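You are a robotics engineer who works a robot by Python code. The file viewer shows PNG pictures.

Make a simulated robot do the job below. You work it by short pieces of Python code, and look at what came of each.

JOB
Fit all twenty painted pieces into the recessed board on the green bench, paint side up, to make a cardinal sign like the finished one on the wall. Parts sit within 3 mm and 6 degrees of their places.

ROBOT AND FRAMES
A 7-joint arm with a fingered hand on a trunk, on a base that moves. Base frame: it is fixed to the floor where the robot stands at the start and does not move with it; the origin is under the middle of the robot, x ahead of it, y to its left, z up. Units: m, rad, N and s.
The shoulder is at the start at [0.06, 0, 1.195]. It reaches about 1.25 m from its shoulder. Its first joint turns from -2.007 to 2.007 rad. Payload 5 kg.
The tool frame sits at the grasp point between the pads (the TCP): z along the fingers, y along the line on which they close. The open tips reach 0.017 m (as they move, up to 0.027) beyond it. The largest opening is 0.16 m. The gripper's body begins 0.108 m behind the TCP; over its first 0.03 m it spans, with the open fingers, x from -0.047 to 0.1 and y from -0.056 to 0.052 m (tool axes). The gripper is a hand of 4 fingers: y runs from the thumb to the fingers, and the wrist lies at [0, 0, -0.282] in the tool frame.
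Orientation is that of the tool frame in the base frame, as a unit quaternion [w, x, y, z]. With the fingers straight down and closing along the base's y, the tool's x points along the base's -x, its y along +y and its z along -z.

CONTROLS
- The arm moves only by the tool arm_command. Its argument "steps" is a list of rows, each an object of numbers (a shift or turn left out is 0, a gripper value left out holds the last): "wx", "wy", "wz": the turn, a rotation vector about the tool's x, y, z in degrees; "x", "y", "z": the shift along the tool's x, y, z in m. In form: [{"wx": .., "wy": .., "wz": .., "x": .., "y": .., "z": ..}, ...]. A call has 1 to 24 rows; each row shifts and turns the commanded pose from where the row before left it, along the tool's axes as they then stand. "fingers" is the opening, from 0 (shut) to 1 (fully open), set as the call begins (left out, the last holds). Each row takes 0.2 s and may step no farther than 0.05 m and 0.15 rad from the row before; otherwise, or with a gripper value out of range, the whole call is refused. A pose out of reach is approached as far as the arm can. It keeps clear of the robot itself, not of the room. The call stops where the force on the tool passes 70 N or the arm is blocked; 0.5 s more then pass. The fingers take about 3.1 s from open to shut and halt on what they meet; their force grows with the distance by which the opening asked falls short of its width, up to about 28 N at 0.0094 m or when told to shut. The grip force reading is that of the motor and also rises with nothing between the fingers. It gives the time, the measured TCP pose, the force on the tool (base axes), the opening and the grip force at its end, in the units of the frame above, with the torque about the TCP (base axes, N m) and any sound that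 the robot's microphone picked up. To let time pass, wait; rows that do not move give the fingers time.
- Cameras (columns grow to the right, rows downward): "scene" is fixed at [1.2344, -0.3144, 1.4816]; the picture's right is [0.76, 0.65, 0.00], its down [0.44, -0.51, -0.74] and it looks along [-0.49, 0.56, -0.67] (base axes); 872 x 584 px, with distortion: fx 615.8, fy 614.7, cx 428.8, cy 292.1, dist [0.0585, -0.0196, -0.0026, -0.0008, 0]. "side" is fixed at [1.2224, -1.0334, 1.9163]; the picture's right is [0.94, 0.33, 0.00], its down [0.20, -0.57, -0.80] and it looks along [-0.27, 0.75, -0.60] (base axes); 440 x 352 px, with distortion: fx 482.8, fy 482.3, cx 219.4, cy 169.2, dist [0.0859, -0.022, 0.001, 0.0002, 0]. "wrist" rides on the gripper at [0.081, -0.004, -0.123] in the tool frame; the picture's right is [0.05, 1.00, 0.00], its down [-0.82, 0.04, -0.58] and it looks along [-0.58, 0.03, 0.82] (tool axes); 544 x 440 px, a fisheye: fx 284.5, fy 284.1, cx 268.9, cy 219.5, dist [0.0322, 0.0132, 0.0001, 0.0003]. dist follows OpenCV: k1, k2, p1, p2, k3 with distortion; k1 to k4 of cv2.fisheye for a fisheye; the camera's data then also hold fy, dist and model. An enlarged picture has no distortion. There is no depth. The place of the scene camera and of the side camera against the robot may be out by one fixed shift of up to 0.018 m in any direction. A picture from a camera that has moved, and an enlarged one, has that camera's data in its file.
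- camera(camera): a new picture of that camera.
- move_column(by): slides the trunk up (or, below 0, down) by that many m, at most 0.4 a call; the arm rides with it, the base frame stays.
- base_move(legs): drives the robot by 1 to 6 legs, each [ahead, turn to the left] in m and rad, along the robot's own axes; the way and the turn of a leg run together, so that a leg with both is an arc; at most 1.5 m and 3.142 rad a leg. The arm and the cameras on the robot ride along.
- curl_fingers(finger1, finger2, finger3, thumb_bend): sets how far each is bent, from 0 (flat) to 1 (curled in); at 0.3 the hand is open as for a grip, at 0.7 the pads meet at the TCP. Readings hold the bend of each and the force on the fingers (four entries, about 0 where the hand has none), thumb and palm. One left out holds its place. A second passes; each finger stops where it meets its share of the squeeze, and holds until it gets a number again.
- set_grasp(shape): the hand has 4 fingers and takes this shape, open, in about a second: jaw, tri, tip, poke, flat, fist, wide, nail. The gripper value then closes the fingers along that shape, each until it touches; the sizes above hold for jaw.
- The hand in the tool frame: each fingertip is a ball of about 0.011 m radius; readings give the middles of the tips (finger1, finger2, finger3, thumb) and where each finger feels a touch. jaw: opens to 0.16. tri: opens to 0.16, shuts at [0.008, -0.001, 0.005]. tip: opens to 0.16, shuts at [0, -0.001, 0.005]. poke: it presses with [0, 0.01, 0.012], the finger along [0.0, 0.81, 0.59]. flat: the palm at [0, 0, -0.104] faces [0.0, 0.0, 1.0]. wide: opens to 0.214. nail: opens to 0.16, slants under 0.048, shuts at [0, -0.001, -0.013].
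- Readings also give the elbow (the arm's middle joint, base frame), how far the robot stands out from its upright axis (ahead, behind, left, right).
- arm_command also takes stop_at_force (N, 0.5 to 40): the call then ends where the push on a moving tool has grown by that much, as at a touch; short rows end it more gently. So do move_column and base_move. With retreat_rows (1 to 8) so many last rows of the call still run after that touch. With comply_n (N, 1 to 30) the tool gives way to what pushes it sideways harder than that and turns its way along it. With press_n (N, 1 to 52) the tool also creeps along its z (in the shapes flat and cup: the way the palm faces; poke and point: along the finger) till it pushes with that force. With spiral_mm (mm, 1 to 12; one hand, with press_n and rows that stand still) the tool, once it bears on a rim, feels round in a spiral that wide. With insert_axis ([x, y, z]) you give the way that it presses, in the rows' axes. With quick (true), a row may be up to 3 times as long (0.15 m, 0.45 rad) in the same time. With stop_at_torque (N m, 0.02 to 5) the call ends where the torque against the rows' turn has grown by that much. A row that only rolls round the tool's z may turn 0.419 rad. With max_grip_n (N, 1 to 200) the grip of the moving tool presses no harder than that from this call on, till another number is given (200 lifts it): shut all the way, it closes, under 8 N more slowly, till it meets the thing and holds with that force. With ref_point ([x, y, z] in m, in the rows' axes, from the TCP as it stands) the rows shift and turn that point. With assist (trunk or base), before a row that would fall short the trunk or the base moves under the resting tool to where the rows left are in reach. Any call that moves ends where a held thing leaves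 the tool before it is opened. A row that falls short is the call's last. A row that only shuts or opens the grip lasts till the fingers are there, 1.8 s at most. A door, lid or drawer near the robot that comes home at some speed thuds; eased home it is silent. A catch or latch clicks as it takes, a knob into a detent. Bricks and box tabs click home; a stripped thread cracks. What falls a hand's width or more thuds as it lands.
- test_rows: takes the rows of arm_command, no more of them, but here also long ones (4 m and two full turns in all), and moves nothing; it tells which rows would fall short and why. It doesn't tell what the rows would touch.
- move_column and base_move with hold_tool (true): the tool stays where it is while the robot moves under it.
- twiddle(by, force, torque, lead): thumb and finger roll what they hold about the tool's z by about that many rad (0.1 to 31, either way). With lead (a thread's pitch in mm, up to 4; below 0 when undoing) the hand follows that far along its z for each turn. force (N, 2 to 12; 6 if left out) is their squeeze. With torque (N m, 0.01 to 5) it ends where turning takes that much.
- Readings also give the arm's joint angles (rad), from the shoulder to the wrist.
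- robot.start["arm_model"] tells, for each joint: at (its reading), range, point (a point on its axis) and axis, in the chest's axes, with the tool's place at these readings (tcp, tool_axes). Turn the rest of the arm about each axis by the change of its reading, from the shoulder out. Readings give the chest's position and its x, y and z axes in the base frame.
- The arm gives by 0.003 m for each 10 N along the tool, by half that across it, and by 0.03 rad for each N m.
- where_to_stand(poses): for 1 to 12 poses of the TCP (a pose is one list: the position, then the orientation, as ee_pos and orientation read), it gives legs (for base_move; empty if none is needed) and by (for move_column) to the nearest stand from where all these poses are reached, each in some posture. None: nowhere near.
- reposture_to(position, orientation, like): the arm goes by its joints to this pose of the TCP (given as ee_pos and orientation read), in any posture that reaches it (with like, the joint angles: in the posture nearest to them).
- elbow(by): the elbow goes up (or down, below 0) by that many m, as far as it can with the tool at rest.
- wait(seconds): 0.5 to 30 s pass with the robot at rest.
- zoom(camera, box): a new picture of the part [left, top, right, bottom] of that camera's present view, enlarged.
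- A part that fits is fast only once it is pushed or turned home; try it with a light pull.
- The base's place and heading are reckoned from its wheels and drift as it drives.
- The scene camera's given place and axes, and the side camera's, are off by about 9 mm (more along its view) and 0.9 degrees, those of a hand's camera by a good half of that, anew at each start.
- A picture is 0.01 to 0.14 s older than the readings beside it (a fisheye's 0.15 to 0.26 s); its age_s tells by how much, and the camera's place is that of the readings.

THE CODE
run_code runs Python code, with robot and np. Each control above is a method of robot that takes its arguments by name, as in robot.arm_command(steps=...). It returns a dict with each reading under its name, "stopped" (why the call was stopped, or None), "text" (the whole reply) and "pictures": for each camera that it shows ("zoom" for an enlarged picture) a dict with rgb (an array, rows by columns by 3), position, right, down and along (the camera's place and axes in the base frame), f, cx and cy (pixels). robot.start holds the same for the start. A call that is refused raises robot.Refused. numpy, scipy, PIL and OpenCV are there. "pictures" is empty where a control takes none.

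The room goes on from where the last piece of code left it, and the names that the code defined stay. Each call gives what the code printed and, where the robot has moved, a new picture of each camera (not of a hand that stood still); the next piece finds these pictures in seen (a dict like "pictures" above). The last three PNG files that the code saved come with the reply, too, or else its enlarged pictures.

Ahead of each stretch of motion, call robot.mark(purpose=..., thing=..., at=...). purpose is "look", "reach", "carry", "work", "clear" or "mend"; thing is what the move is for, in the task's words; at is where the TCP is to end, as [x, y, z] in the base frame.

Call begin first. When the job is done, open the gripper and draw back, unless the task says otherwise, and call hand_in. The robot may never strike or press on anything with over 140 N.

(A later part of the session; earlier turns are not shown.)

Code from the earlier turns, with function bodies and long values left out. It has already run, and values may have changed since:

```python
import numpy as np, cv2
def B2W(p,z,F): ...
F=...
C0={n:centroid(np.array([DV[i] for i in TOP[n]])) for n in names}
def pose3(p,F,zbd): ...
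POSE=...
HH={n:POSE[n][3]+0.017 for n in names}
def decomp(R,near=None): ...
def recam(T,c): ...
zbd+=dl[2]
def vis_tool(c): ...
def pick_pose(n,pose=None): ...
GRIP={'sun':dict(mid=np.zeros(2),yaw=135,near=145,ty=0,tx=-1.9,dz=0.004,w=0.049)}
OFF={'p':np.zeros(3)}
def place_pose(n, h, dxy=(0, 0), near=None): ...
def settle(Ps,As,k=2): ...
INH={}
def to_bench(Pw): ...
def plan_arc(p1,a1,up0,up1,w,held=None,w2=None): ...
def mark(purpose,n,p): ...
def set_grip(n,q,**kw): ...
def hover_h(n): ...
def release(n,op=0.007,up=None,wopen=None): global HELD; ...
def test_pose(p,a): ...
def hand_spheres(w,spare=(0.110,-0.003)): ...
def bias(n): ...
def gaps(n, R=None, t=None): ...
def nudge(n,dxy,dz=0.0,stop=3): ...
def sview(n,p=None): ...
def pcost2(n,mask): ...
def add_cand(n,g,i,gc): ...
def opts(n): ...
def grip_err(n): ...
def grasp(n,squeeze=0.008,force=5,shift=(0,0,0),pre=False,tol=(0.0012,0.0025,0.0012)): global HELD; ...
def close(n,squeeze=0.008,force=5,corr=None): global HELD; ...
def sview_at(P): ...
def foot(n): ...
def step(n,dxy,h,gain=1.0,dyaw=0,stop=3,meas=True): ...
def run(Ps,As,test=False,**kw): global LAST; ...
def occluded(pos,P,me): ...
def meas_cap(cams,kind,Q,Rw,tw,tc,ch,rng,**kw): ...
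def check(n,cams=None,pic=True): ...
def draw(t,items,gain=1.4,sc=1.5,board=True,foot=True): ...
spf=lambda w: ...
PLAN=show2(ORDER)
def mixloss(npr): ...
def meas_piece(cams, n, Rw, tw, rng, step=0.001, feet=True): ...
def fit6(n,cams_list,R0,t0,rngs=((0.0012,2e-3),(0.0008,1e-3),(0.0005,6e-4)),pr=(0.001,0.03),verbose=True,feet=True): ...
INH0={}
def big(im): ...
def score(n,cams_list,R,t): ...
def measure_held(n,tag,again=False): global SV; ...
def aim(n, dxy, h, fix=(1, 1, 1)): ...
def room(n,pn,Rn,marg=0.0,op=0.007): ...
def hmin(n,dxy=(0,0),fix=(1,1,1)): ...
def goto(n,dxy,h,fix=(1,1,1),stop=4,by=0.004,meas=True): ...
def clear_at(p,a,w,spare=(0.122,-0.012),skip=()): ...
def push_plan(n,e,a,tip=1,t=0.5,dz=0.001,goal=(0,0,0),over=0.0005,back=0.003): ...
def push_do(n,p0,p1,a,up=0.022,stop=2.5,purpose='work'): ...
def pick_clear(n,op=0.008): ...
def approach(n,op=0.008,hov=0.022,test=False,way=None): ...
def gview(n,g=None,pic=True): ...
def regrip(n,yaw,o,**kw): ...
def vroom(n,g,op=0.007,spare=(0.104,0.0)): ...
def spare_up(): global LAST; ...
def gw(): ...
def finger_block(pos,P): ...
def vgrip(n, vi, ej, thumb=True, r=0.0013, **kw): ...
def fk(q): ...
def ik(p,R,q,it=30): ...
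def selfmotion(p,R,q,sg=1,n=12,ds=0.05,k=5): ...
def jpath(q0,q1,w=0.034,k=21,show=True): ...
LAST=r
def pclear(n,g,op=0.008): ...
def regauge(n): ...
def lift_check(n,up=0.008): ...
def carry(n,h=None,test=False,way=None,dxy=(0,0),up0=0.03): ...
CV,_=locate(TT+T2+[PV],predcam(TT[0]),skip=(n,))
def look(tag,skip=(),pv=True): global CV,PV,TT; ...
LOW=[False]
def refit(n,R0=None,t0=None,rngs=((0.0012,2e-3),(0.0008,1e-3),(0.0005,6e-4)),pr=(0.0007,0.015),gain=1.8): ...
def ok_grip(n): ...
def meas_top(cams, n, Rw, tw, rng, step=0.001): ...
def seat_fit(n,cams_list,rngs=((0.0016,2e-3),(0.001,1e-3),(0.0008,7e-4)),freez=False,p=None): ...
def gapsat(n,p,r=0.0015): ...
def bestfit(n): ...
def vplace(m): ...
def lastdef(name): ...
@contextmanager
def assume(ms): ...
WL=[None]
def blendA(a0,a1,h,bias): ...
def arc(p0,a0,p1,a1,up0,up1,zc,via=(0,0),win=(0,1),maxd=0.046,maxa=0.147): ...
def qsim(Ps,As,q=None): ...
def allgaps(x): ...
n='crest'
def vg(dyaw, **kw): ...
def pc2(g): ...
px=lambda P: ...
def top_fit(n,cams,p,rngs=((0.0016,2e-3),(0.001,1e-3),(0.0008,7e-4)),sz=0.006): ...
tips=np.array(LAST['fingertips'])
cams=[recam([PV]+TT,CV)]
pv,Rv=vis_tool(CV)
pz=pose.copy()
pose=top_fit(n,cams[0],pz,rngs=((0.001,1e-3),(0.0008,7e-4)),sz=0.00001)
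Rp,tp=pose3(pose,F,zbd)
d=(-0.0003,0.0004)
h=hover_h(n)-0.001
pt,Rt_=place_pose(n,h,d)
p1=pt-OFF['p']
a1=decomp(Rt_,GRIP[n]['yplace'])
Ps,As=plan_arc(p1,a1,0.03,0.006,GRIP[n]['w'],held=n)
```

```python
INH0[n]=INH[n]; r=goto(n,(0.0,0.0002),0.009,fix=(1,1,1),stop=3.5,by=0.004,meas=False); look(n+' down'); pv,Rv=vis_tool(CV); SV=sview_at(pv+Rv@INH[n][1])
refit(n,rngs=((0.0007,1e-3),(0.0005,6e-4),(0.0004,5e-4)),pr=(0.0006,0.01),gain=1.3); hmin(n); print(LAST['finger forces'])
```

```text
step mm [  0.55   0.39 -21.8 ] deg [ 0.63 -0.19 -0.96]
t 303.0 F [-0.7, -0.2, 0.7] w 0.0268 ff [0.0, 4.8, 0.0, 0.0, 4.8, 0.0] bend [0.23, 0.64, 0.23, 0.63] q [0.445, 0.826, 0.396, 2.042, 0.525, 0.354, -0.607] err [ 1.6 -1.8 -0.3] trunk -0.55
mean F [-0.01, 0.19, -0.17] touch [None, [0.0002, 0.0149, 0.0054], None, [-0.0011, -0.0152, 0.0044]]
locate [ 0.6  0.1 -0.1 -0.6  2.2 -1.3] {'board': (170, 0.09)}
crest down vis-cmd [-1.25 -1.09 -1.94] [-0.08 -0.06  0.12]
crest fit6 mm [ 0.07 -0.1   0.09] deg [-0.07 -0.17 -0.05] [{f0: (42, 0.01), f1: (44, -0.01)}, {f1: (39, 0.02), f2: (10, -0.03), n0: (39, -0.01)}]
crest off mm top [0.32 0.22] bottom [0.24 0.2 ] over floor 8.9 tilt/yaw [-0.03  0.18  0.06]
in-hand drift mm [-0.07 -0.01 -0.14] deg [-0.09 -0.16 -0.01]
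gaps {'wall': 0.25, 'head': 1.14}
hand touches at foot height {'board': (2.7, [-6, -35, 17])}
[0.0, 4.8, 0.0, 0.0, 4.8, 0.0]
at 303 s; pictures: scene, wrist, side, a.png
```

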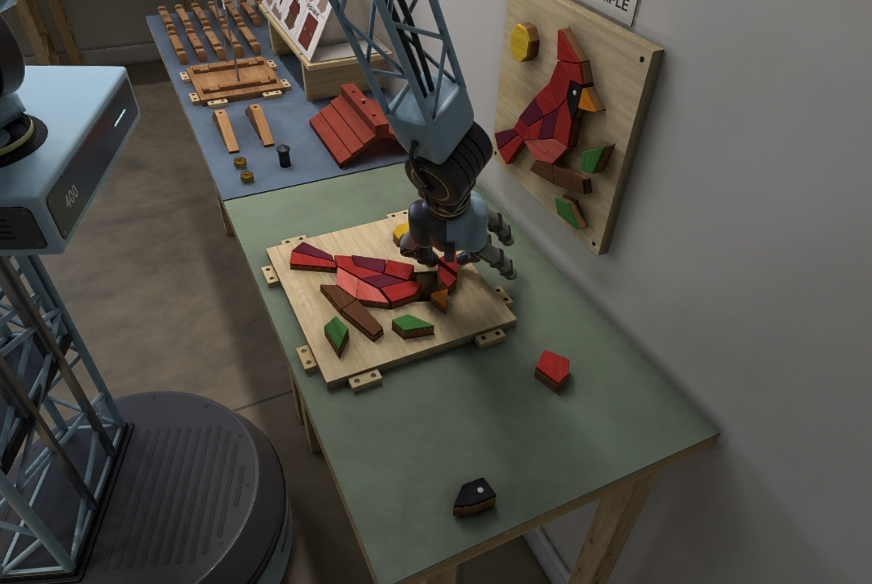

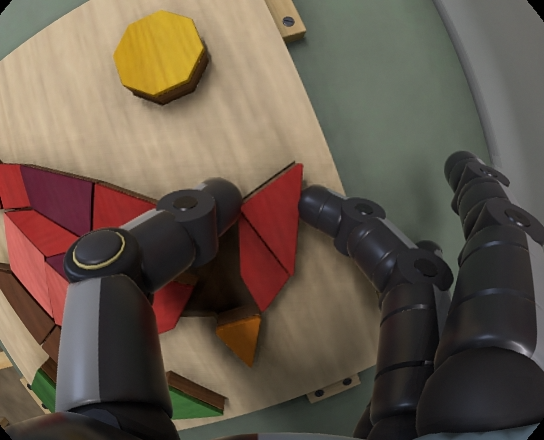

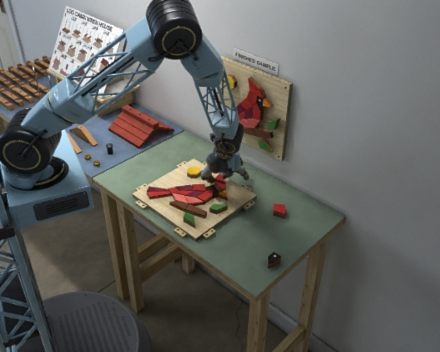

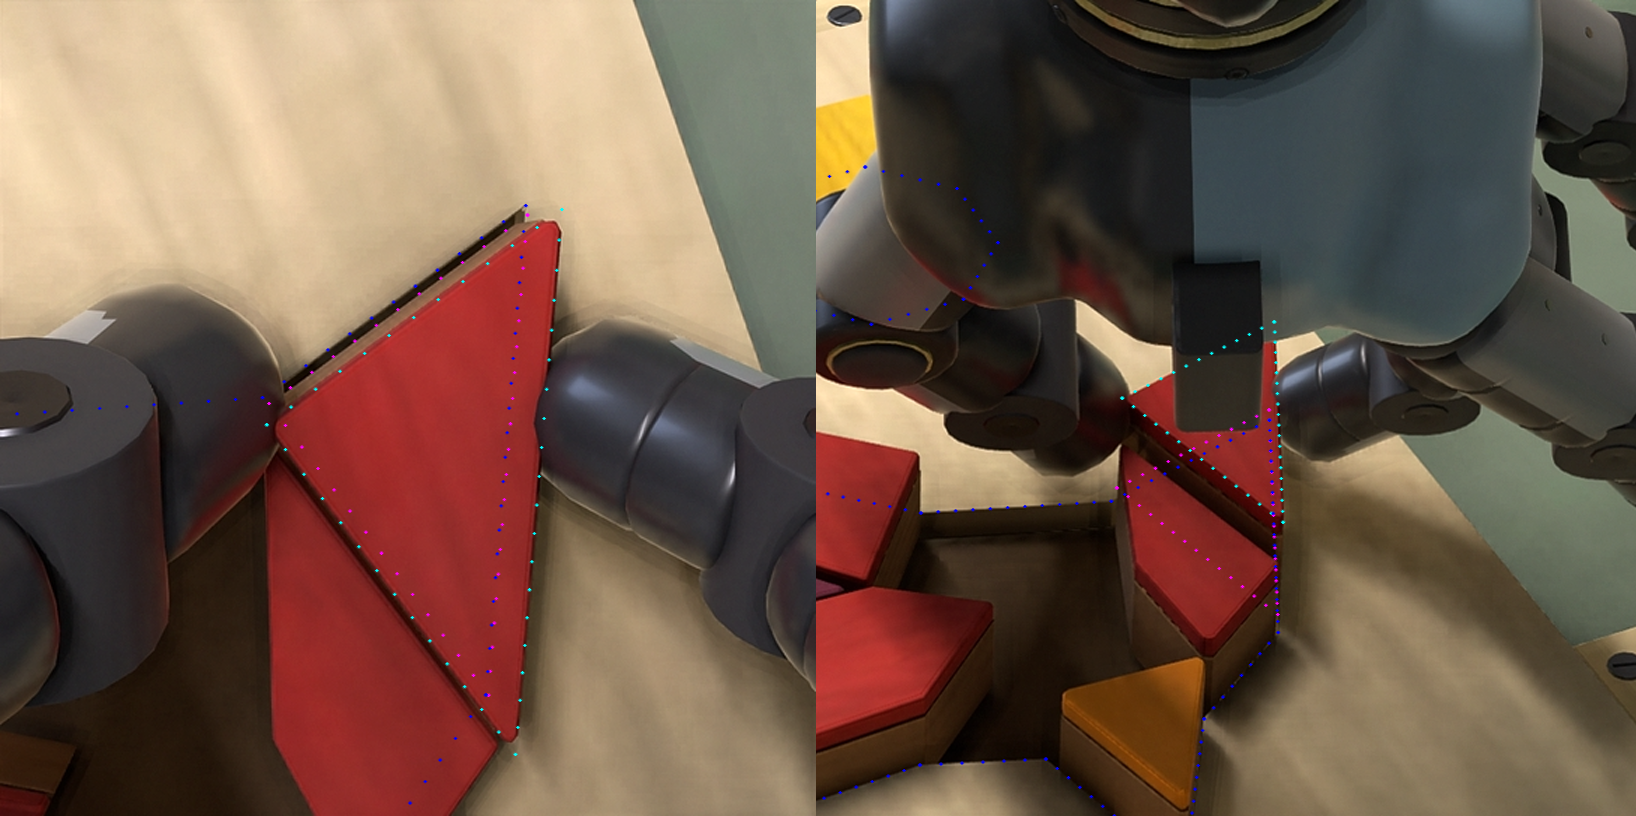

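```python
INH0[n]=INH[n]; r=goto(n,(0.0,-0.00005),0.0046,fix=(0,0,0),stop=3.5,by=0.002,meas=False); look(n+' down'); pv,Rv=vis_tool(CV); SV=sview_at(pv+Rv@INH[n][1])
refit(n,rngs=((0.0007,1e-3),(0.0005,6e-4),(0.0004,5e-4)),pr=(0.0006,0.01),gain=1.3); print(LAST['finger forces'])
```

```text
step mm [-0.33 -0.13 -4.3 ] deg [0. 0. 0.]
t 304.0 F [0.2, 0.0, -1.2] w 0.0268 ff [0.0, 4.9, 0.1, 0.0, 4.7, 0.0] bend [0.23, 0.64, 0.23, 0.63] q [0.445, 0.834, 0.398, 2.04, 0.525, 0.346, -0.611] err [0.2 0.3 0. ] trunk -0.55
mean F [0.28, -0.05, 0.03] touch [None, [0.0004, 0.0152, 0.0062], None, [-0.0011, -0.0148, 0.0042]]
locate [ 0.1 -0.  -1.1 -0.3  2.4 -1.7] {'board': (163, 0.11)}
crest down vis-cmd [-1.49 -1.18 -3.03] [-0.1  -0.08  0.11]
crest fit6 mm [-0.05  0.04  0.17] deg [-0.03  0.24  0.03] [{f0: (42, -0.0), f1: (44, -0.02)}, {f1: (40, 0.07), f2: (10, 0.03)}]
crest off mm top [-0.16 -0.2 ] bottom [-0.34 -0.26] over floor 3.68 tilt/yaw [-0.15  0.39  0.06]
in-hand drift mm [ 0.14 -0.   -0.13] deg [0.19 0.14 0.07]
gaps {'wall': 0.17, 'head': 0.84}
[0.0, 4.9, 0.1, 0.0, 4.7, 0.0]
at 304 s; pictures: scene, wrist, side, a.png
```

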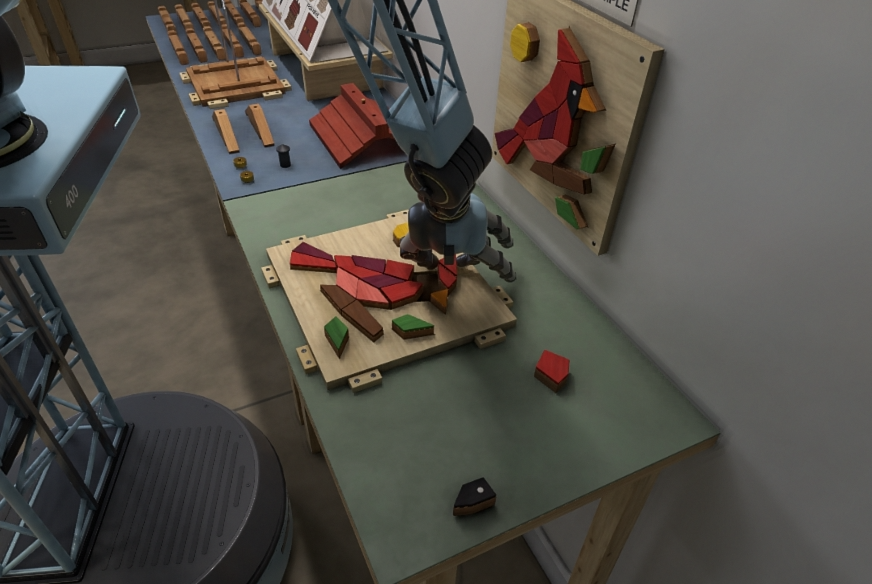

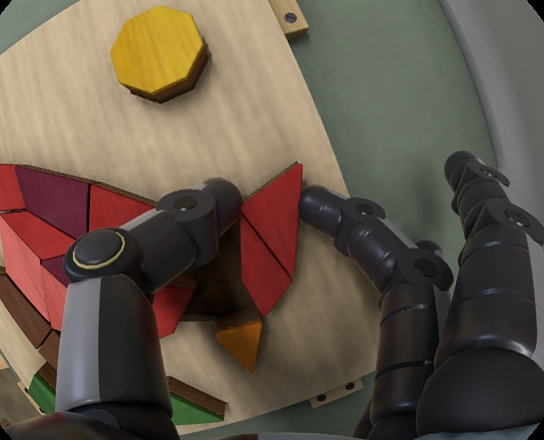

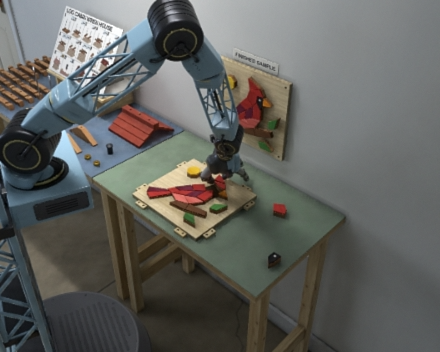

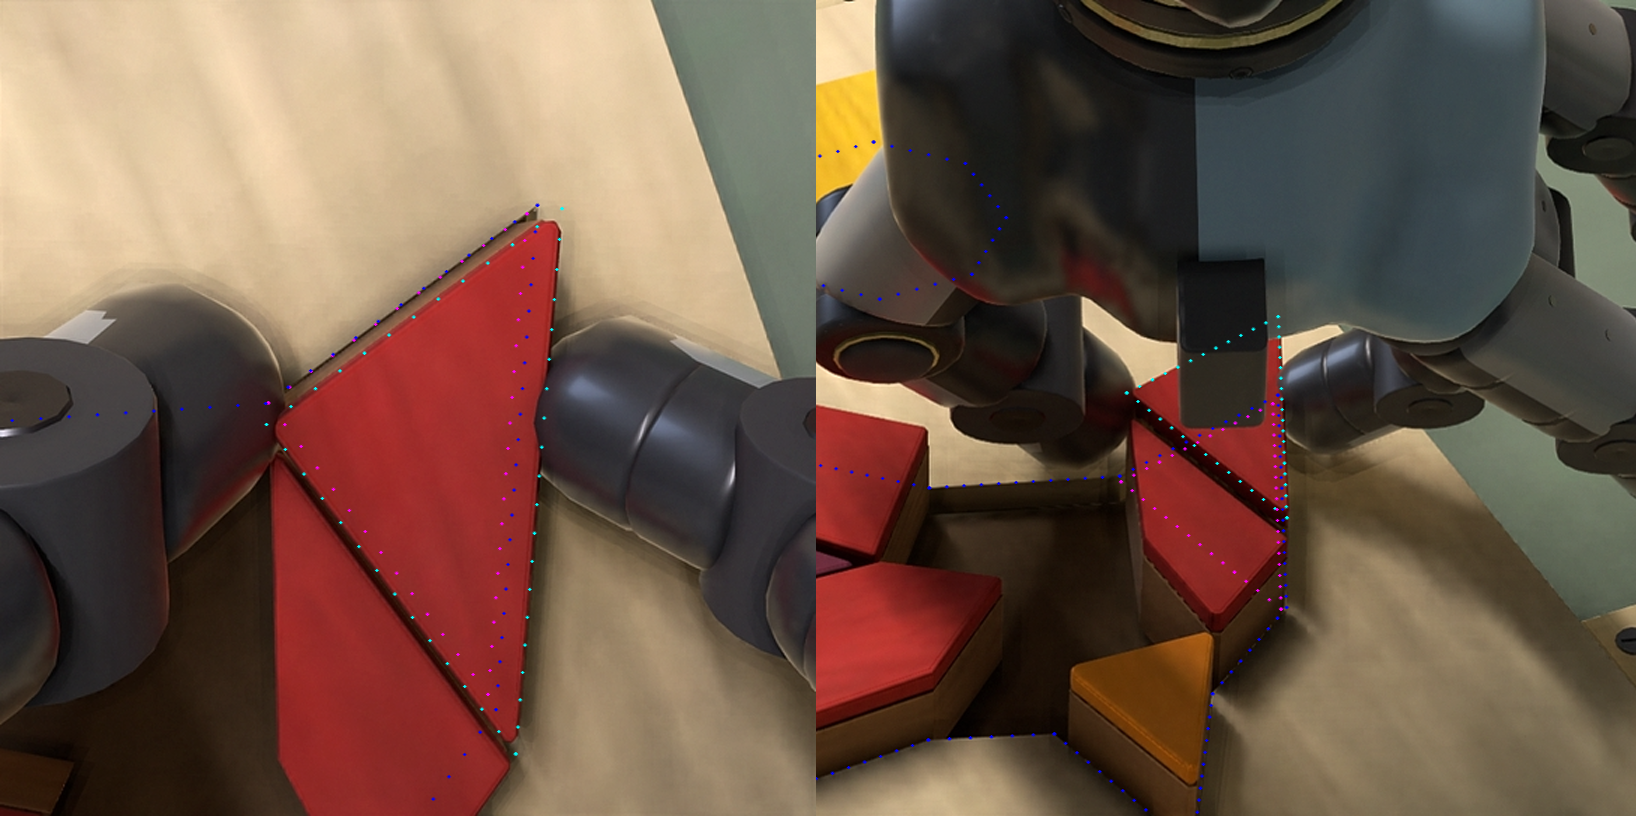

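```python
release(n,op=0.006); SV=sview_at(pose3(POSE[n],F,zbd)[1]); cl=[recam([PV]+TT,CV),[SV]]
for m in ('crest','head','back','breast','beak'): q=seat_fit(m,cl,freez=(m==n))
LOW[0]=False
n='neck'; set_grip(n,PLAN[n]); GRIP[n]=regrip(n,348.7,0.002,ty=8,dz=0.002); print(GRIP[n]['tx']); pclear(n,GRIP[n]); vroom(n,GRIP[n],spare=(0.1006,0.002)); gview(n)
```

```text
t 306.3 F [0.4, 0.0, 0.8] w 0.0344 ff [0.0, 0.0, 0.0, 0.1, 0.0, 0.0] bend [0.02, 0.61, 0.02, 0.61] q [0.442, 0.789, 0.394, 2.051, 0.524, 0.379, -0.588] err [-1.7  0.  -0.5] trunk -0.55
locate [-0.9  1.3  1.  -1.   1.4 -1.7] {'board': (194, 0.09)}
crest up vis-cmd [-2.59 -0.08 -2.04] [-0.1  -0.01  0.1 ]
crest fit6 mm [-0.09  0.56  0.24] deg [0.15 0.27 0.15] [{f0: (42, -0.0), f1: (56, -0.01)}, {f1: (56, 0.02), f2: (34, 0.0)}]
crest off mm top [-0.31  0.48] bottom [-0.44  0.49] over floor 0.24 tilt/yaw [0.02 0.31 0.15]
crest seated at [-0.27  0.41] 0.18
crest at [-0.23  0.39] 0.14 z 0.49 [{0: (41, 0.04), 1: (55, 0.02), 2: (33, 0.21)}, {1: (55, 0.01), 2: (33, -0.02)}]
head at [ 0.64 -0.01] -0.07 z 0.01 [{0: (21, 0.22), 1: (21, 0.07), 2: (41, 0.01), 3: (30, 0.23)}, {2: (41, 0.18), 3: (30, -0.02)}]
back at [-0.51  0.54] 0.03 z 0.0 [{0: (27, 0.01)}, {0: (30, -0.02), 3: (41, -0.0)}]
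breast at [0.15 1.61] -0.71 z 0.01 [{2: (17, 0.14), 3: (25, -0.02)}, {0: (41, 0.05), 4: (18, 0.01)}]
beak at [0.51 0.49] 1.35 z 0.0 [{}, {1: (33, 0.01), 2: (24, 0.01)}]
yaw 348.7 o 2.0 {'fa': 7.1, 'm1': 8.8, 'm2': 11.8, 'com': 0.6, 'w': 42.3} -2.088849197639845
pick 45 wall 28.8 {'static': 5.7} place {'board': (1.1, [6, -42, 17]), 'leafU': (2.7, [-30, 101, 2]), 'beak': (-0.7, [0, 40, -2])}
do -3.0 {'fa': 7.1, 'm1': 5.7, 'm2': 8.8, 'com': 2.4, 'w': 43.1, 'j1': 2.0, 'j2': 4.0}
do -1.5 {'fa': 7.1, 'm1': 7.3, 'm2': 10.3, 'com': 0.9, 'w': 42.7, 'j1': 2.0, 'j2': 4.0}
do 0 {'fa': 7.1, 'm1': 8.8, 'm2': 11.8, 'com': 0.6, 'w': 42.3, 'j1': 2.0, 'j2': 4.0}
do 1.5 {'fa': 7.1, 'm1': 10.3, 'm2': 13.3, 'com': 2.1, 'w': 41.9, 'j1': 2.0, 'j2': 4.0}
do 3.0 {'fa': 7.1, 'm1': 11.8, 'm2': 14.8, 'com': 3.6, 'w': 41.6, 'j1': 2.0, 'j2': 4.0}
tool x (shift +x) points along [0.2  0.98]  do+ along [0.2  0.98]
at 306 s; pictures: scene, wrist, side, a.png, g.png
```

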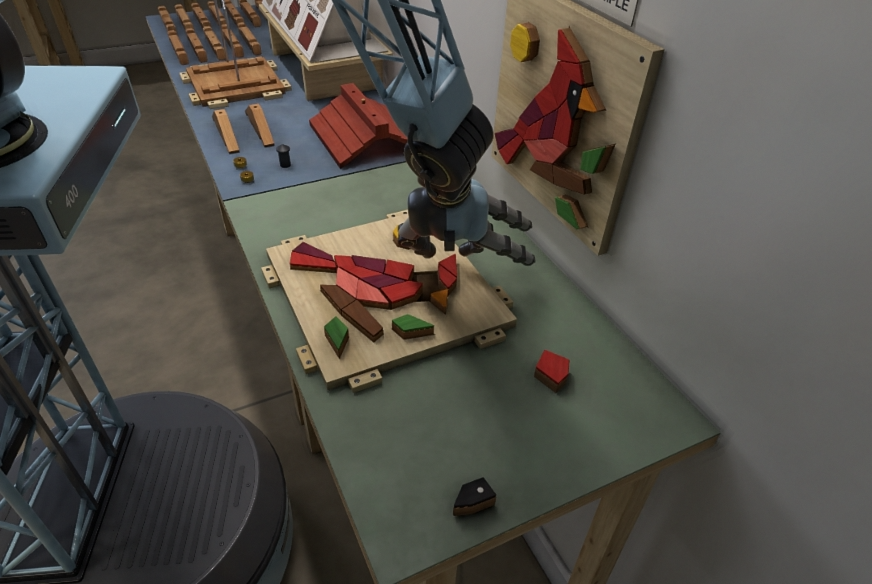

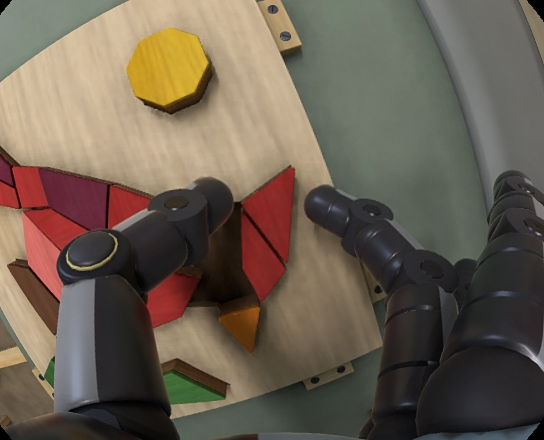

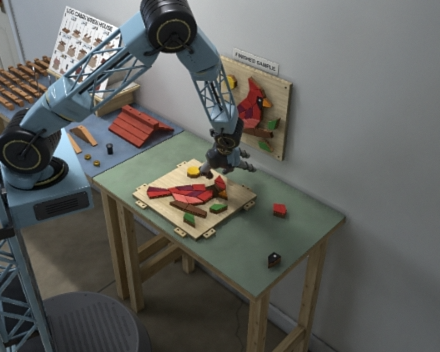

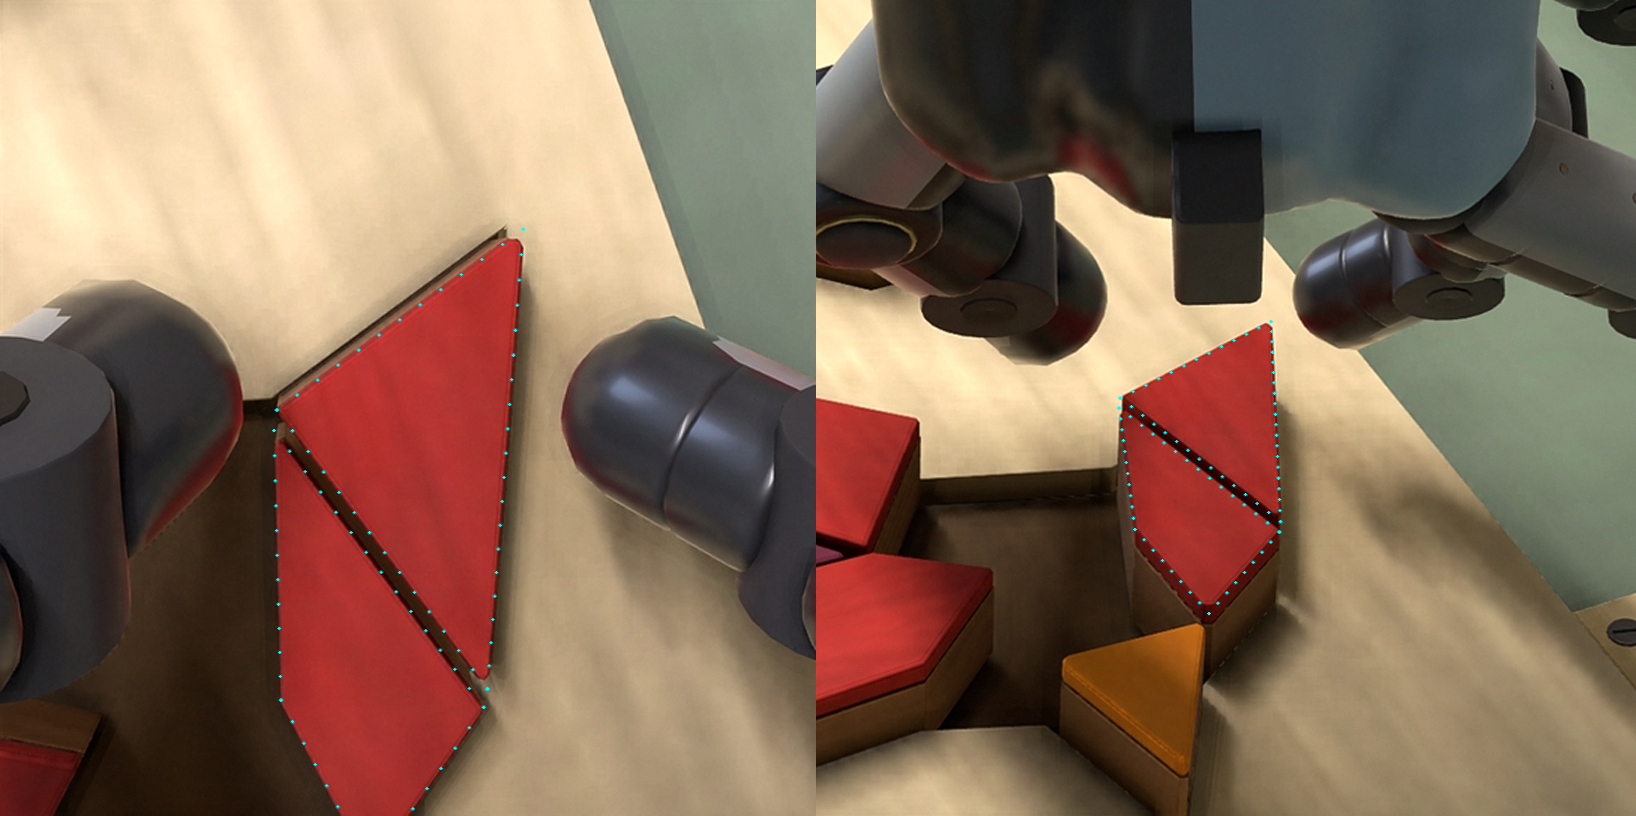

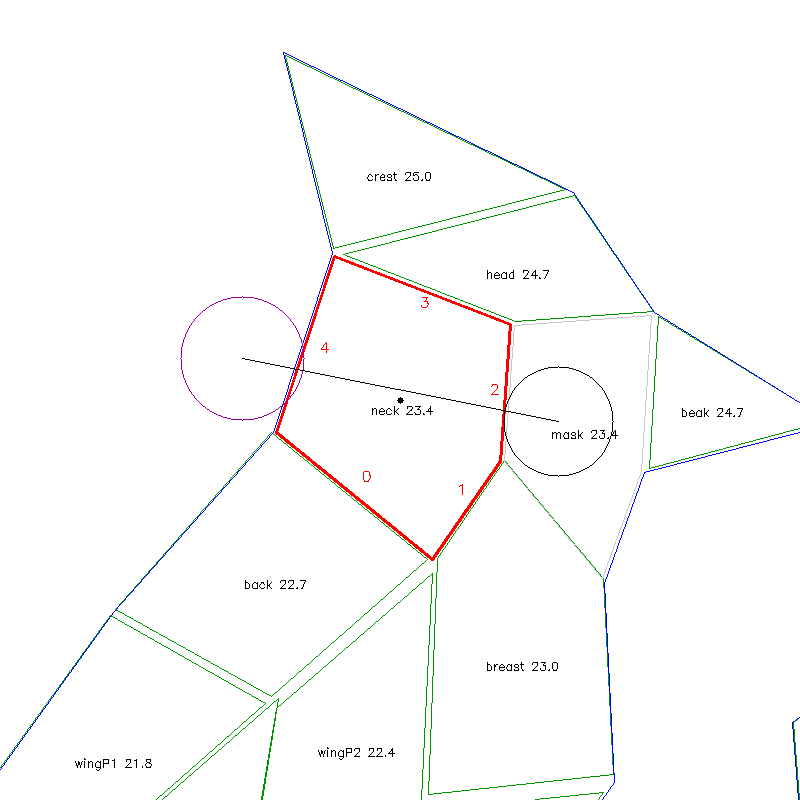

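```python
POSE['head']=seat_fit('head',cl); GRIP[n]=regrip(n,348.7,0.002,ty=8,dz=0.0027,tx=-2.8); pclear(n,GRIP[n]); vroom(n,GRIP[n],spare=(0.1006,0.002))
OFF['p']=np.array([-0.0018,-0.0005,-0.0018]); WL[0]=None; SL[:]=[0,0]
pt,at=pick_pose(n); print(at); Ps,As=plan_arc(pt-OFF['p']+[0,0,0.022],at,0,0.008,GRIP[n]['w']+0.008,w2=LAST['grip_width']); print(qsim(Ps,As).round(2)[::2])
if approach(n,test=True): approach(n); pclear(n,GRIP[n])
```

```text
head at [ 0.64 -0.01] -0.07 z 0.01 [{0: (21, 0.22), 1: (21, 0.07), 2: (41, 0.01), 3: (30, 0.23)}, {2: (41, 0.18), 3: (30, -0.02)}]
yaw 348.7 o 2.0 {'fa': 7.1, 'm1': 8.8, 'm2': 11.8, 'com': 0.6, 'w': 42.3} pick 45 wall 29.0 {'static': 4.5} place {'board': (2.3, [6, -42, 17]), 'leafU': (2.1, [-30, 101, 2]), 'beak': (-0.8, [0, 40, -2])}
[44.70004724  8.         -2.8       ]
path rows 10 clear low 17.4 wall 34.7 ((0, 0), 0)
[[ 0.4   0.75  0.35  2.05  0.51  0.38 -0.54]
 [ 0.22  0.7   0.11  1.96  0.43  0.45 -0.34]
 [ 0.06  0.76 -0.13  1.82  0.32  0.53 -0.13]
 [-0.04  0.87 -0.3   1.66  0.25  0.63  0.04]
 [-0.08  0.93 -0.36  1.6   0.23  0.65  0.12]]
path rows 10 clear low 17.4 wall 34.7 ((0, 0), 0)
10 every row is in reach

path rows 10 clear low 17.4 wall 34.7 ((0, 0), 0)
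t 309.0 F [-0.6, -0.5, 0.0] w 0.0488 ff [0.0, 0.1, 0.0, 0.1, 0.0, 0.1] bend [0.02, 0.58, 0.02, 0.58] q [-0.08, 0.944, -0.361, 1.593, 0.239, 0.648, 0.108] err [ 1.6 -1.3 -0.9] trunk -0.55
locate [ 0.7 -1.4 -0.3 -1.5  2.2 -1.5] {'board': (91, 0.03)}
neck hover vis-cmd [-1.41 -2.16 -2.07] [-0.08  0.04  0.15]
neck moved mm [ 0.1  -0.02  0.64] deg -0.06 edges [[23, 12, 15, 21, 21]] res 0.32
pick 45 wall 29.1 {'static': 5.1} place
at 309 s; pictures: scene, wrist, side, a.png
```

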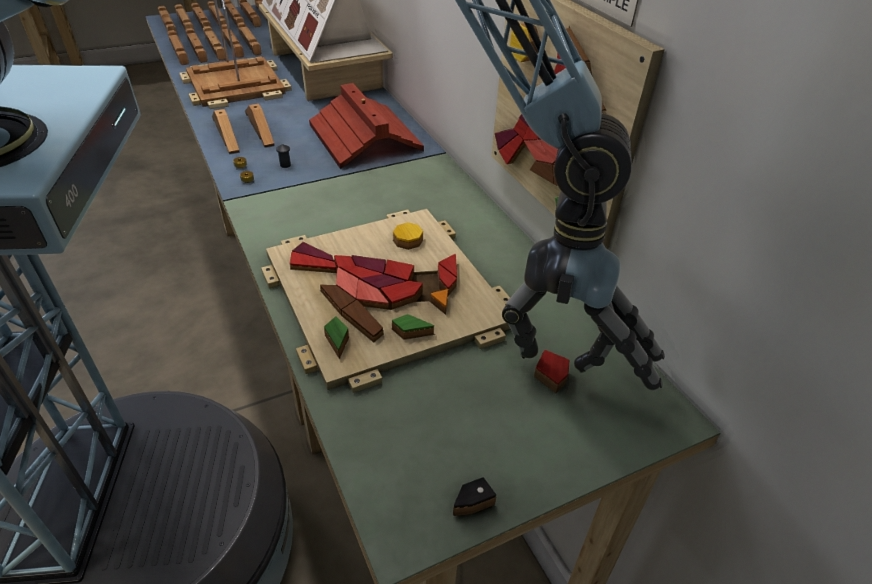

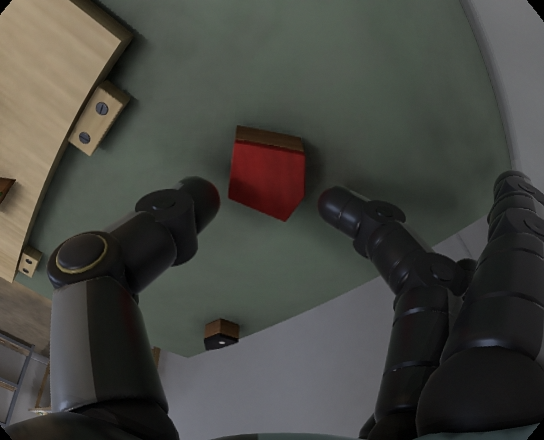

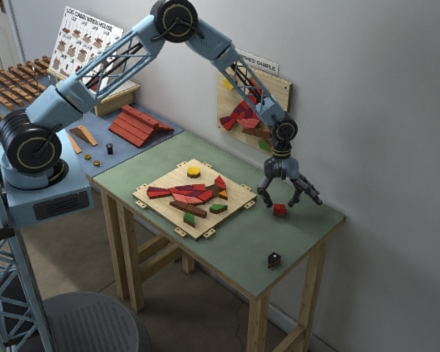

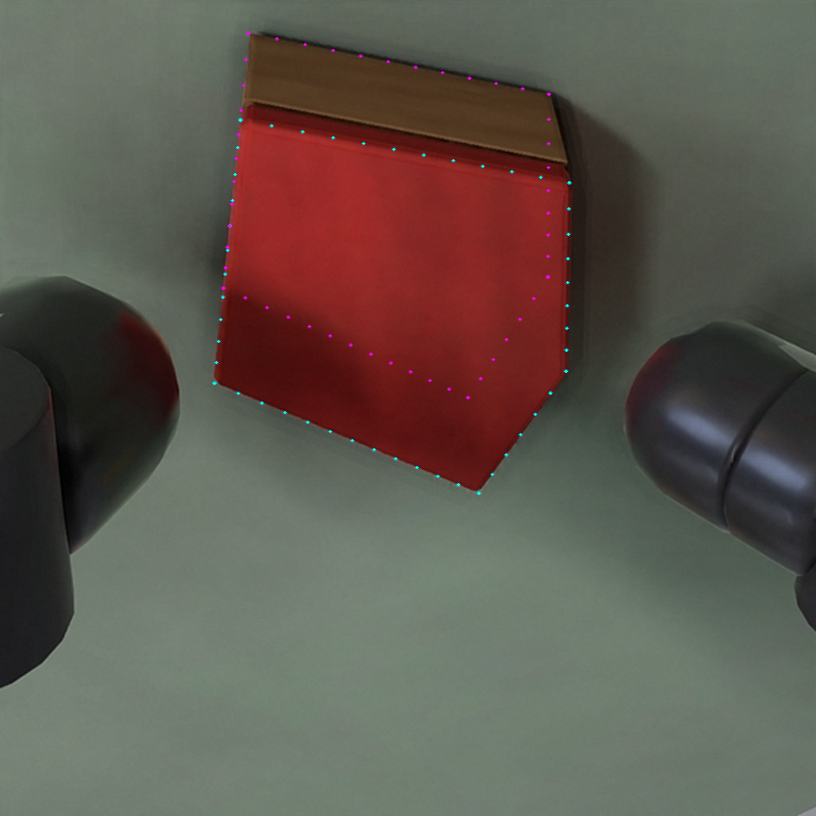

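```python
SVb=sview_at(B2W(np.array([0.04,0.04]),zbd+0.015,F))
for m in ('breast','beak','back','head','crest'): q=seat_fit(m,[[SVb]])
ok=grasp(n,pre=True,tol=(0.0018,0.0025,0.0012)); print(ok, ok and ok_grip(n))
```

```text
breast at [-0.12  1.18] -0.22 z 0.0 [{0: (41, 0.0), 4: (18, 0.0)}]
beak at [0.4  0.37] 0.22 z 0.0 [{1: (33, -0.0), 2: (24, -0.0)}]
back at [-0.54  0.63] 0.07 z 0.0 [{0: (30, -0.0), 3: (41, 0.0)}]
head at [-0.08  0.39] 0.07 z 0.0 [{2: (41, 0.01), 3: (30, 0.0)}]
crest at [-0.85  0.93] -0.31 z 0.0 [{1: (55, 0.0), 2: (33, 0.0)}]
step mm [ -0.3   1.6 -21.1]
t 310.6 F [0.1, -0.3, 0.6] w 0.0488 ff [0.0, 0.1, 0.1, 0.1, 0.1, 0.0] bend [0.02, 0.58, 0.02, 0.58] q [-0.077, 0.976, -0.353, 1.585, 0.246, 0.625, 0.112] err [ 1.3 -1.  -1.9] trunk -0.55
locate [ 0.3  0.8 -0.4 -0.4  3.7 -2.2] {'board': (53, 0.04)}
neck around vis-cmd [-1.68 -1.46 -2.59] [-0.13 -0.05  0.2 ]
neck moved mm [ 0.14 -0.3  -0.6 ] deg 0.09 edges [[23, 12, 15, 21, 21]] res 0.44
grip error mm (x side, y along pinch, z down) [ 1.07  0.1  -0.08] deg [-0.13 -0.09  0.06]
t 311.9 F [0.1, 0.0, -1.0] w 0.0373 ff [0.1, 4.9, 0.0, 0.0, 4.9, 0.1] bend [0.13, 0.61, 0.13, 0.61] q [-0.077, 0.976, -0.353, 1.585, 0.246, 0.625, 0.112] err [ 1.3 -1.  -1.9] trunk -0.55
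bend [0.13, 0.61, 0.13, 0.61] [[0.0299, 0.1104, -0.0041], [-0.0002, 0.0292, 0.0061], [-0.0301, 0.1113, -0.0039], [-0.0001, -0.032, 0.004]] [None, [-0.0014, 0.021, 0.0063], None, [-0.0006, -0.021, 0.0049]]
locate [ 0.3 -0.1 -0.1 -0.8  4.1 -2.1] {'board': (54, 0.03)}
neck grip vis-cmd [-1.94 -1.68 -2.83] [-0.12 -0.04  0.23]
neck moved mm [-0.01 -0.11 -0.01] deg -0.24 edges [[23, 12, 14, 21, 14]] res 0.71
neck fit6 mm [-0.04  0.14  0.02] deg [ 0.48 -0.06  0.16] [{f0: (35, -0.01), f1: (18, 0.04), f2: (10, -0.02), f4: (17, 0.03), n3: (32, -0.06), b3: (32, 0.04)}]
balls in piece frame mm [[29.1, -3.3, -2.6], [-30.9, 9.2, -3.2]]
grip error mm (x side, y along pinch, z down) [ 1.03 -0.15  0.15] deg [ 0.11 -0.08  0.09]
True True
at 312 s; pictures: scene, wrist, side, a.png
```

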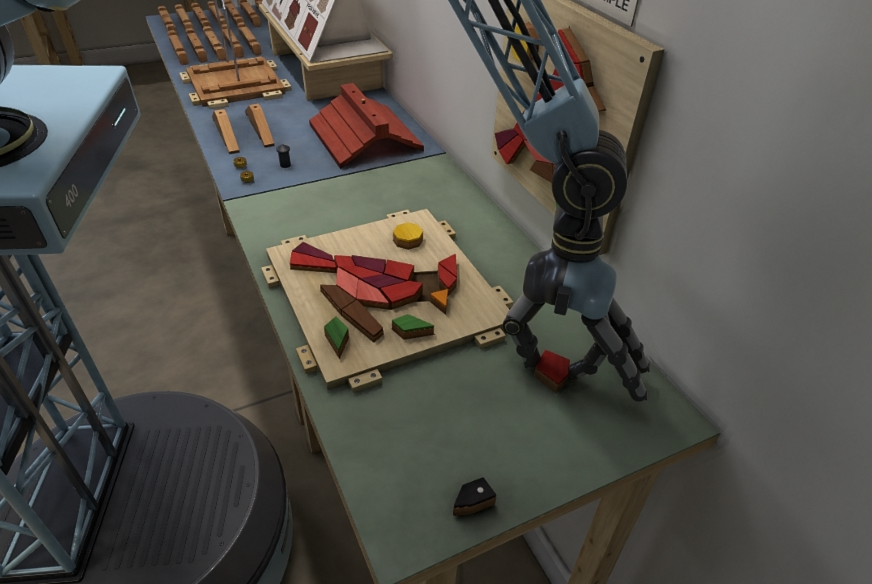

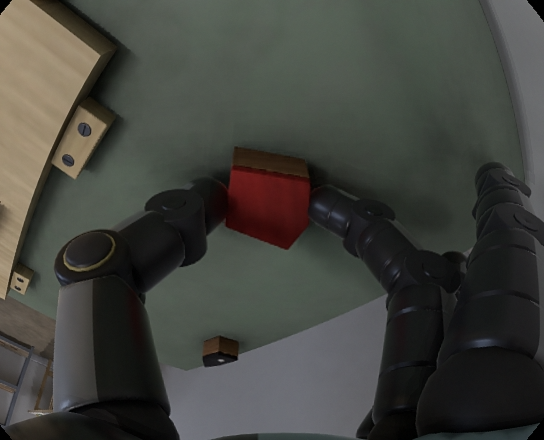

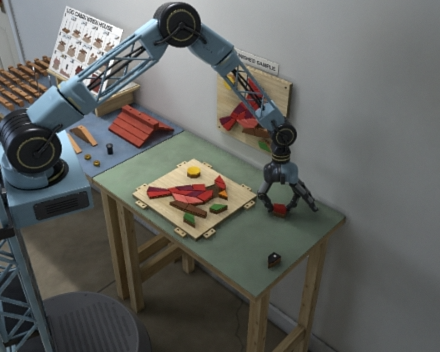

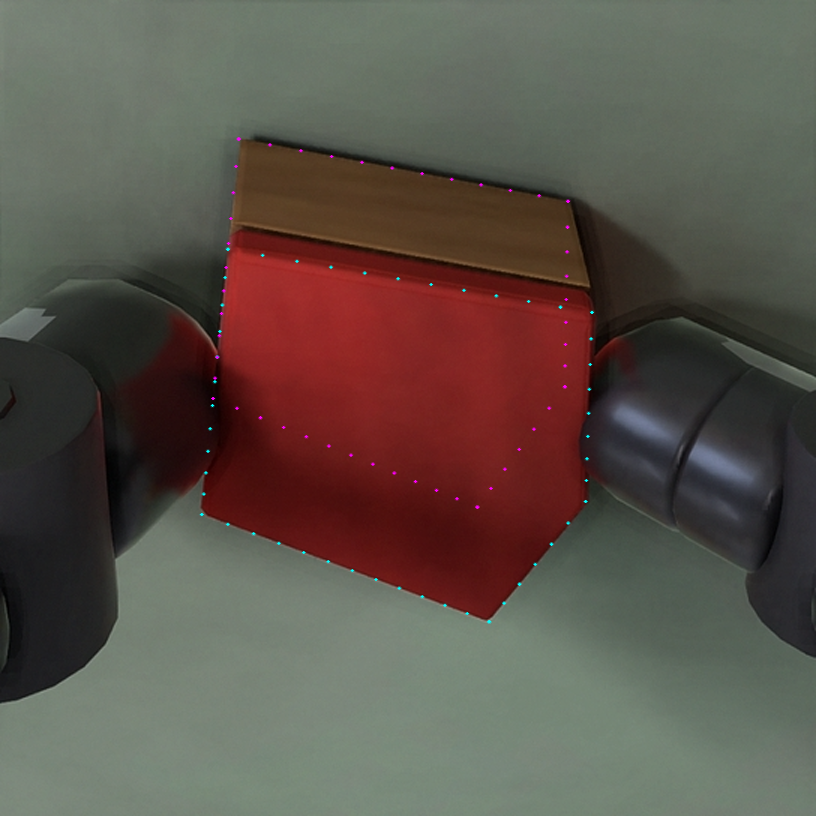

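```python
POSE['breast'][:3]=[C0['breast'][0]+0.00015,C0['breast'][1]+0.0012,np.radians(-0.3)]; POSE['head'][:3]=[C0['head'][0]+0.00045,C0['head'][1]+0.0001,0]
INH0[n]=INH[n]; x=bestfit(n); OFF['p']=np.array([-0.0014,0,-0.0018])
if carry(n,h=0.030,test=True,dxy=x[:2]): carry(n,h=0.030,dxy=x[:2]); print(LAST['finger forces']); hmin(n,x[:2])
```

```text
neck best at [0.16 0.35] -0.3 {'wall': 0.55, 'back': 0.93, 'breast': 0.55, 'head': 0.67, 'crest': 1.89}
path rows 13 clear low 17.4 wall 26.5 ((0, 0), 0)
13 every row is in reach

path rows 13 clear low 17.4 wall 26.5 ((0, 0), 0)
t 315.1 F [0.2, 0.2, 0.0] w 0.0369 ff [0.0, 4.9, 0.0, 0.0, 4.9, 0.0] bend [0.22, 0.61, 0.23, 0.61] q [-0.524, 0.799, -0.539, 1.991, 0.553, 0.658, 1.038] err [-0.3  0.  -0.8] trunk -0.55
locate [-0.2 -0.4 -0.6 -2.9  4.6 -3.1] {'board': (247, 0.1)}
neck over vis-cmd [-2.33 -0.58 -1.92] [-0.17  0.29  0.12]
starts [(117, -4), (117, 4), (116, 0), (98, 99)]
neck fit6 mm [-0.07 -0.06 -0.11] deg [-0.08 -0.04 -0.03] [{f0: (24, 0.01), f1: (18, 0.05), f2: (10, -0.07), f4: (19, -0.06), n3: (32, -0.01), b3: (32, 0.06)}, {f0: (35, 0.09), n1: (11, 0.0), b1: (5, -0.03)}]
neck off mm top [-0.37 -0.43] bottom [-0.15 -0.51] over floor 30.05 tilt/yaw [-0.17 -0.53 -0.11]
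in-hand drift mm [ 0.13  0.08 -0.17] deg [-0.67  0.22  0.04]
gaps {'wall': 0.55, 'back': 0.14, 'breast': 0.27, 'wingP2': 2.68, 'head': 1.63, 'crest': 2.27}
[0.0, 4.9, 0.0, 0.0, 4.9, 0.0]
hand touches at foot height {'board': (2.0, [6, -37, 17]), 'leafU': (3.4, [-30, 100, 2])}
at 315 s; pictures: scene, wrist, side, a.png
```

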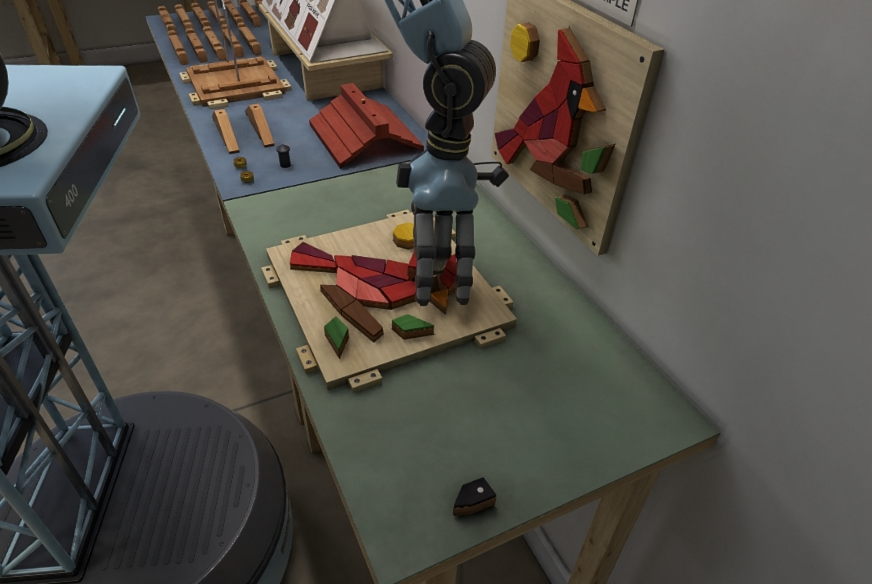

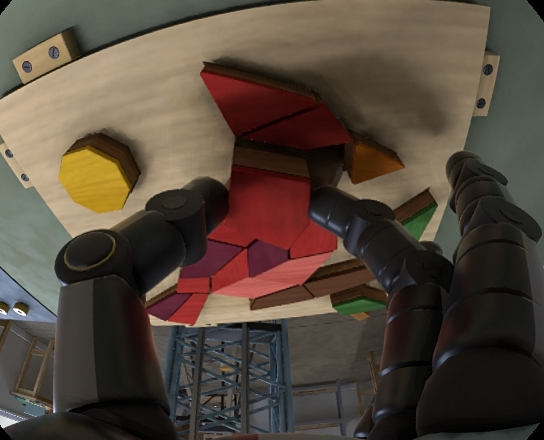

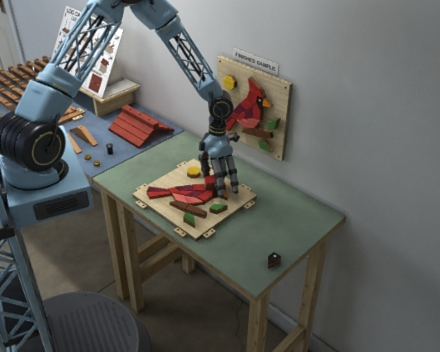

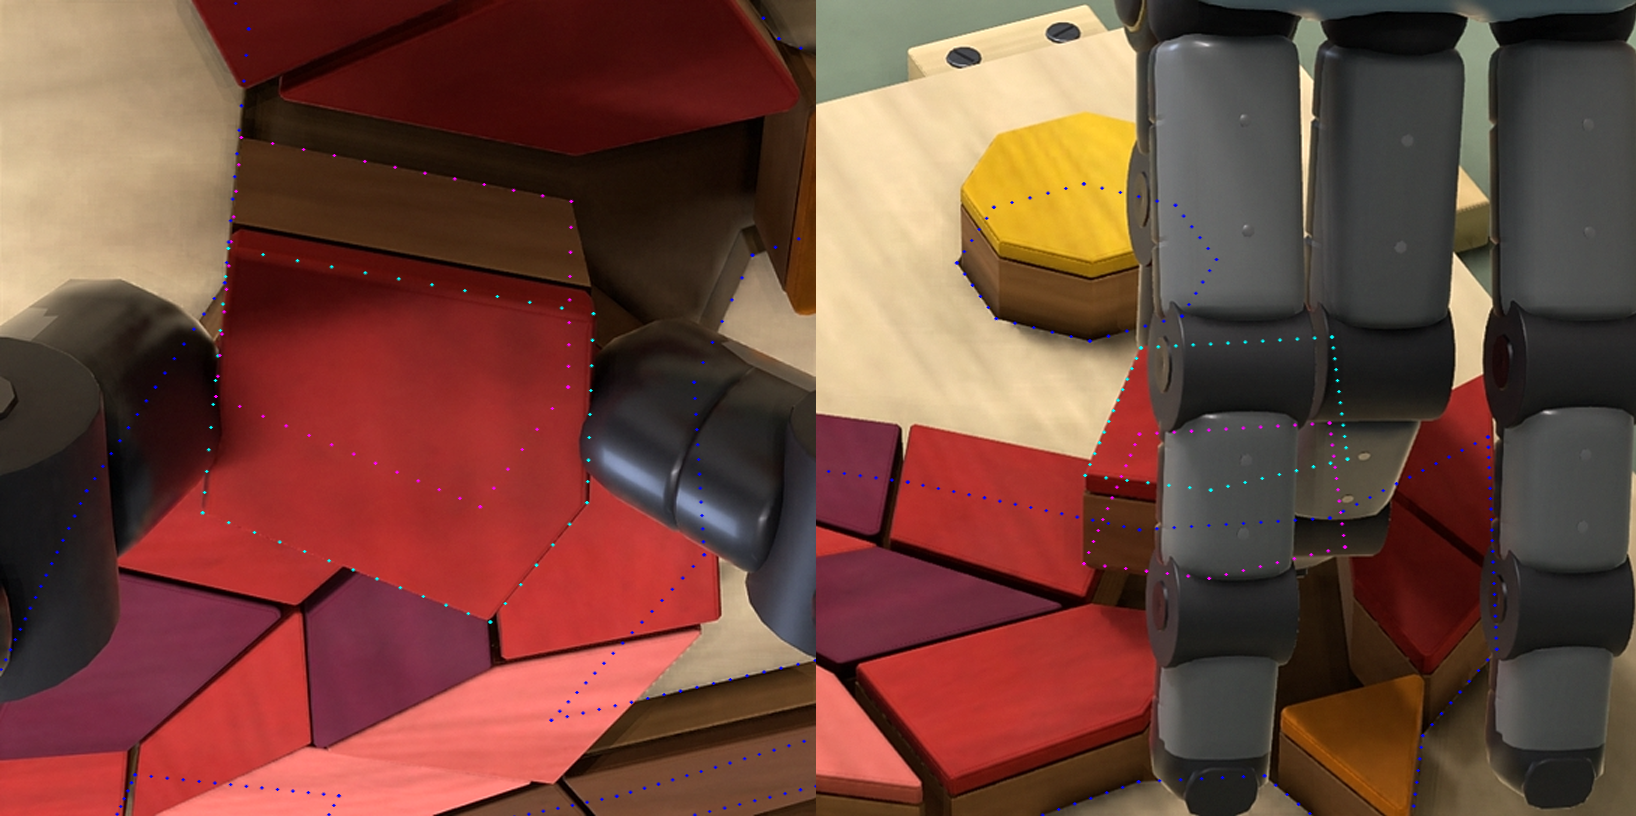

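```python
INH0[n]=INH[n]; r=goto(n,(0.00015,0.0003),0.0052,fix=(1,1,0),stop=3.5,by=0.004); print(LAST['finger forces'])
```

```text
step mm [  0.58   0.59 -24.85] deg [ 0.11 -0.07  0.  ]
t 317.2 F [0.1, -0.6, -0.4] w 0.0369 ff [0.0, 5.4, 0.0, 0.0, 4.7, 0.0] bend [0.22, 0.61, 0.23, 0.61] q [-0.513, 0.84, -0.525, 1.983, 0.588, 0.634, 1.014] err [ 0.4  0.3 -0.7] trunk -0.55
mean F [0.15, -0.3, -0.25] touch [None, [-0.0006, 0.0209, 0.0055], None, [-0.0017, -0.0211, 0.0057]]
locate [ 1.   1.  -0.7 -4.5  5.9 -3.9] {'board': (172, 0.09)}
neck down vis-cmd [-2.24  0.13 -2.02] [-0.21  0.41  0.13]
starts [(86, -2), (66, 0), (57, 2), (55, 99)]
neck fit6 mm [0.06 0.07 0.08] deg [0.07 0.07 0.  ] [{f0: (22, -0.01), f1: (18, 0.01), f2: (10, -0.03), f4: (19, -0.01)}, {f0: (35, 0.0), n1: (10, -0.03)}]
neck off mm top [-0.25  1.05] bottom [-0.35  0.66] over floor 5.13 tilt/yaw [-0.97  0.25 -0.42]
in-hand drift mm [ 0.04  0.03 -0.02] deg [ 0.64 -0.9   0.25]
gaps {'wall': -0.06, 'back': 0.82, 'breast': 1.15, 'wingP2': 3.87, 'head': 0.51, 'crest': 1.05}
[0.0, 5.4, 0.0, 0.0, 4.7, 0.0]
at 317 s; pictures: scene, wrist, side, a.png
```

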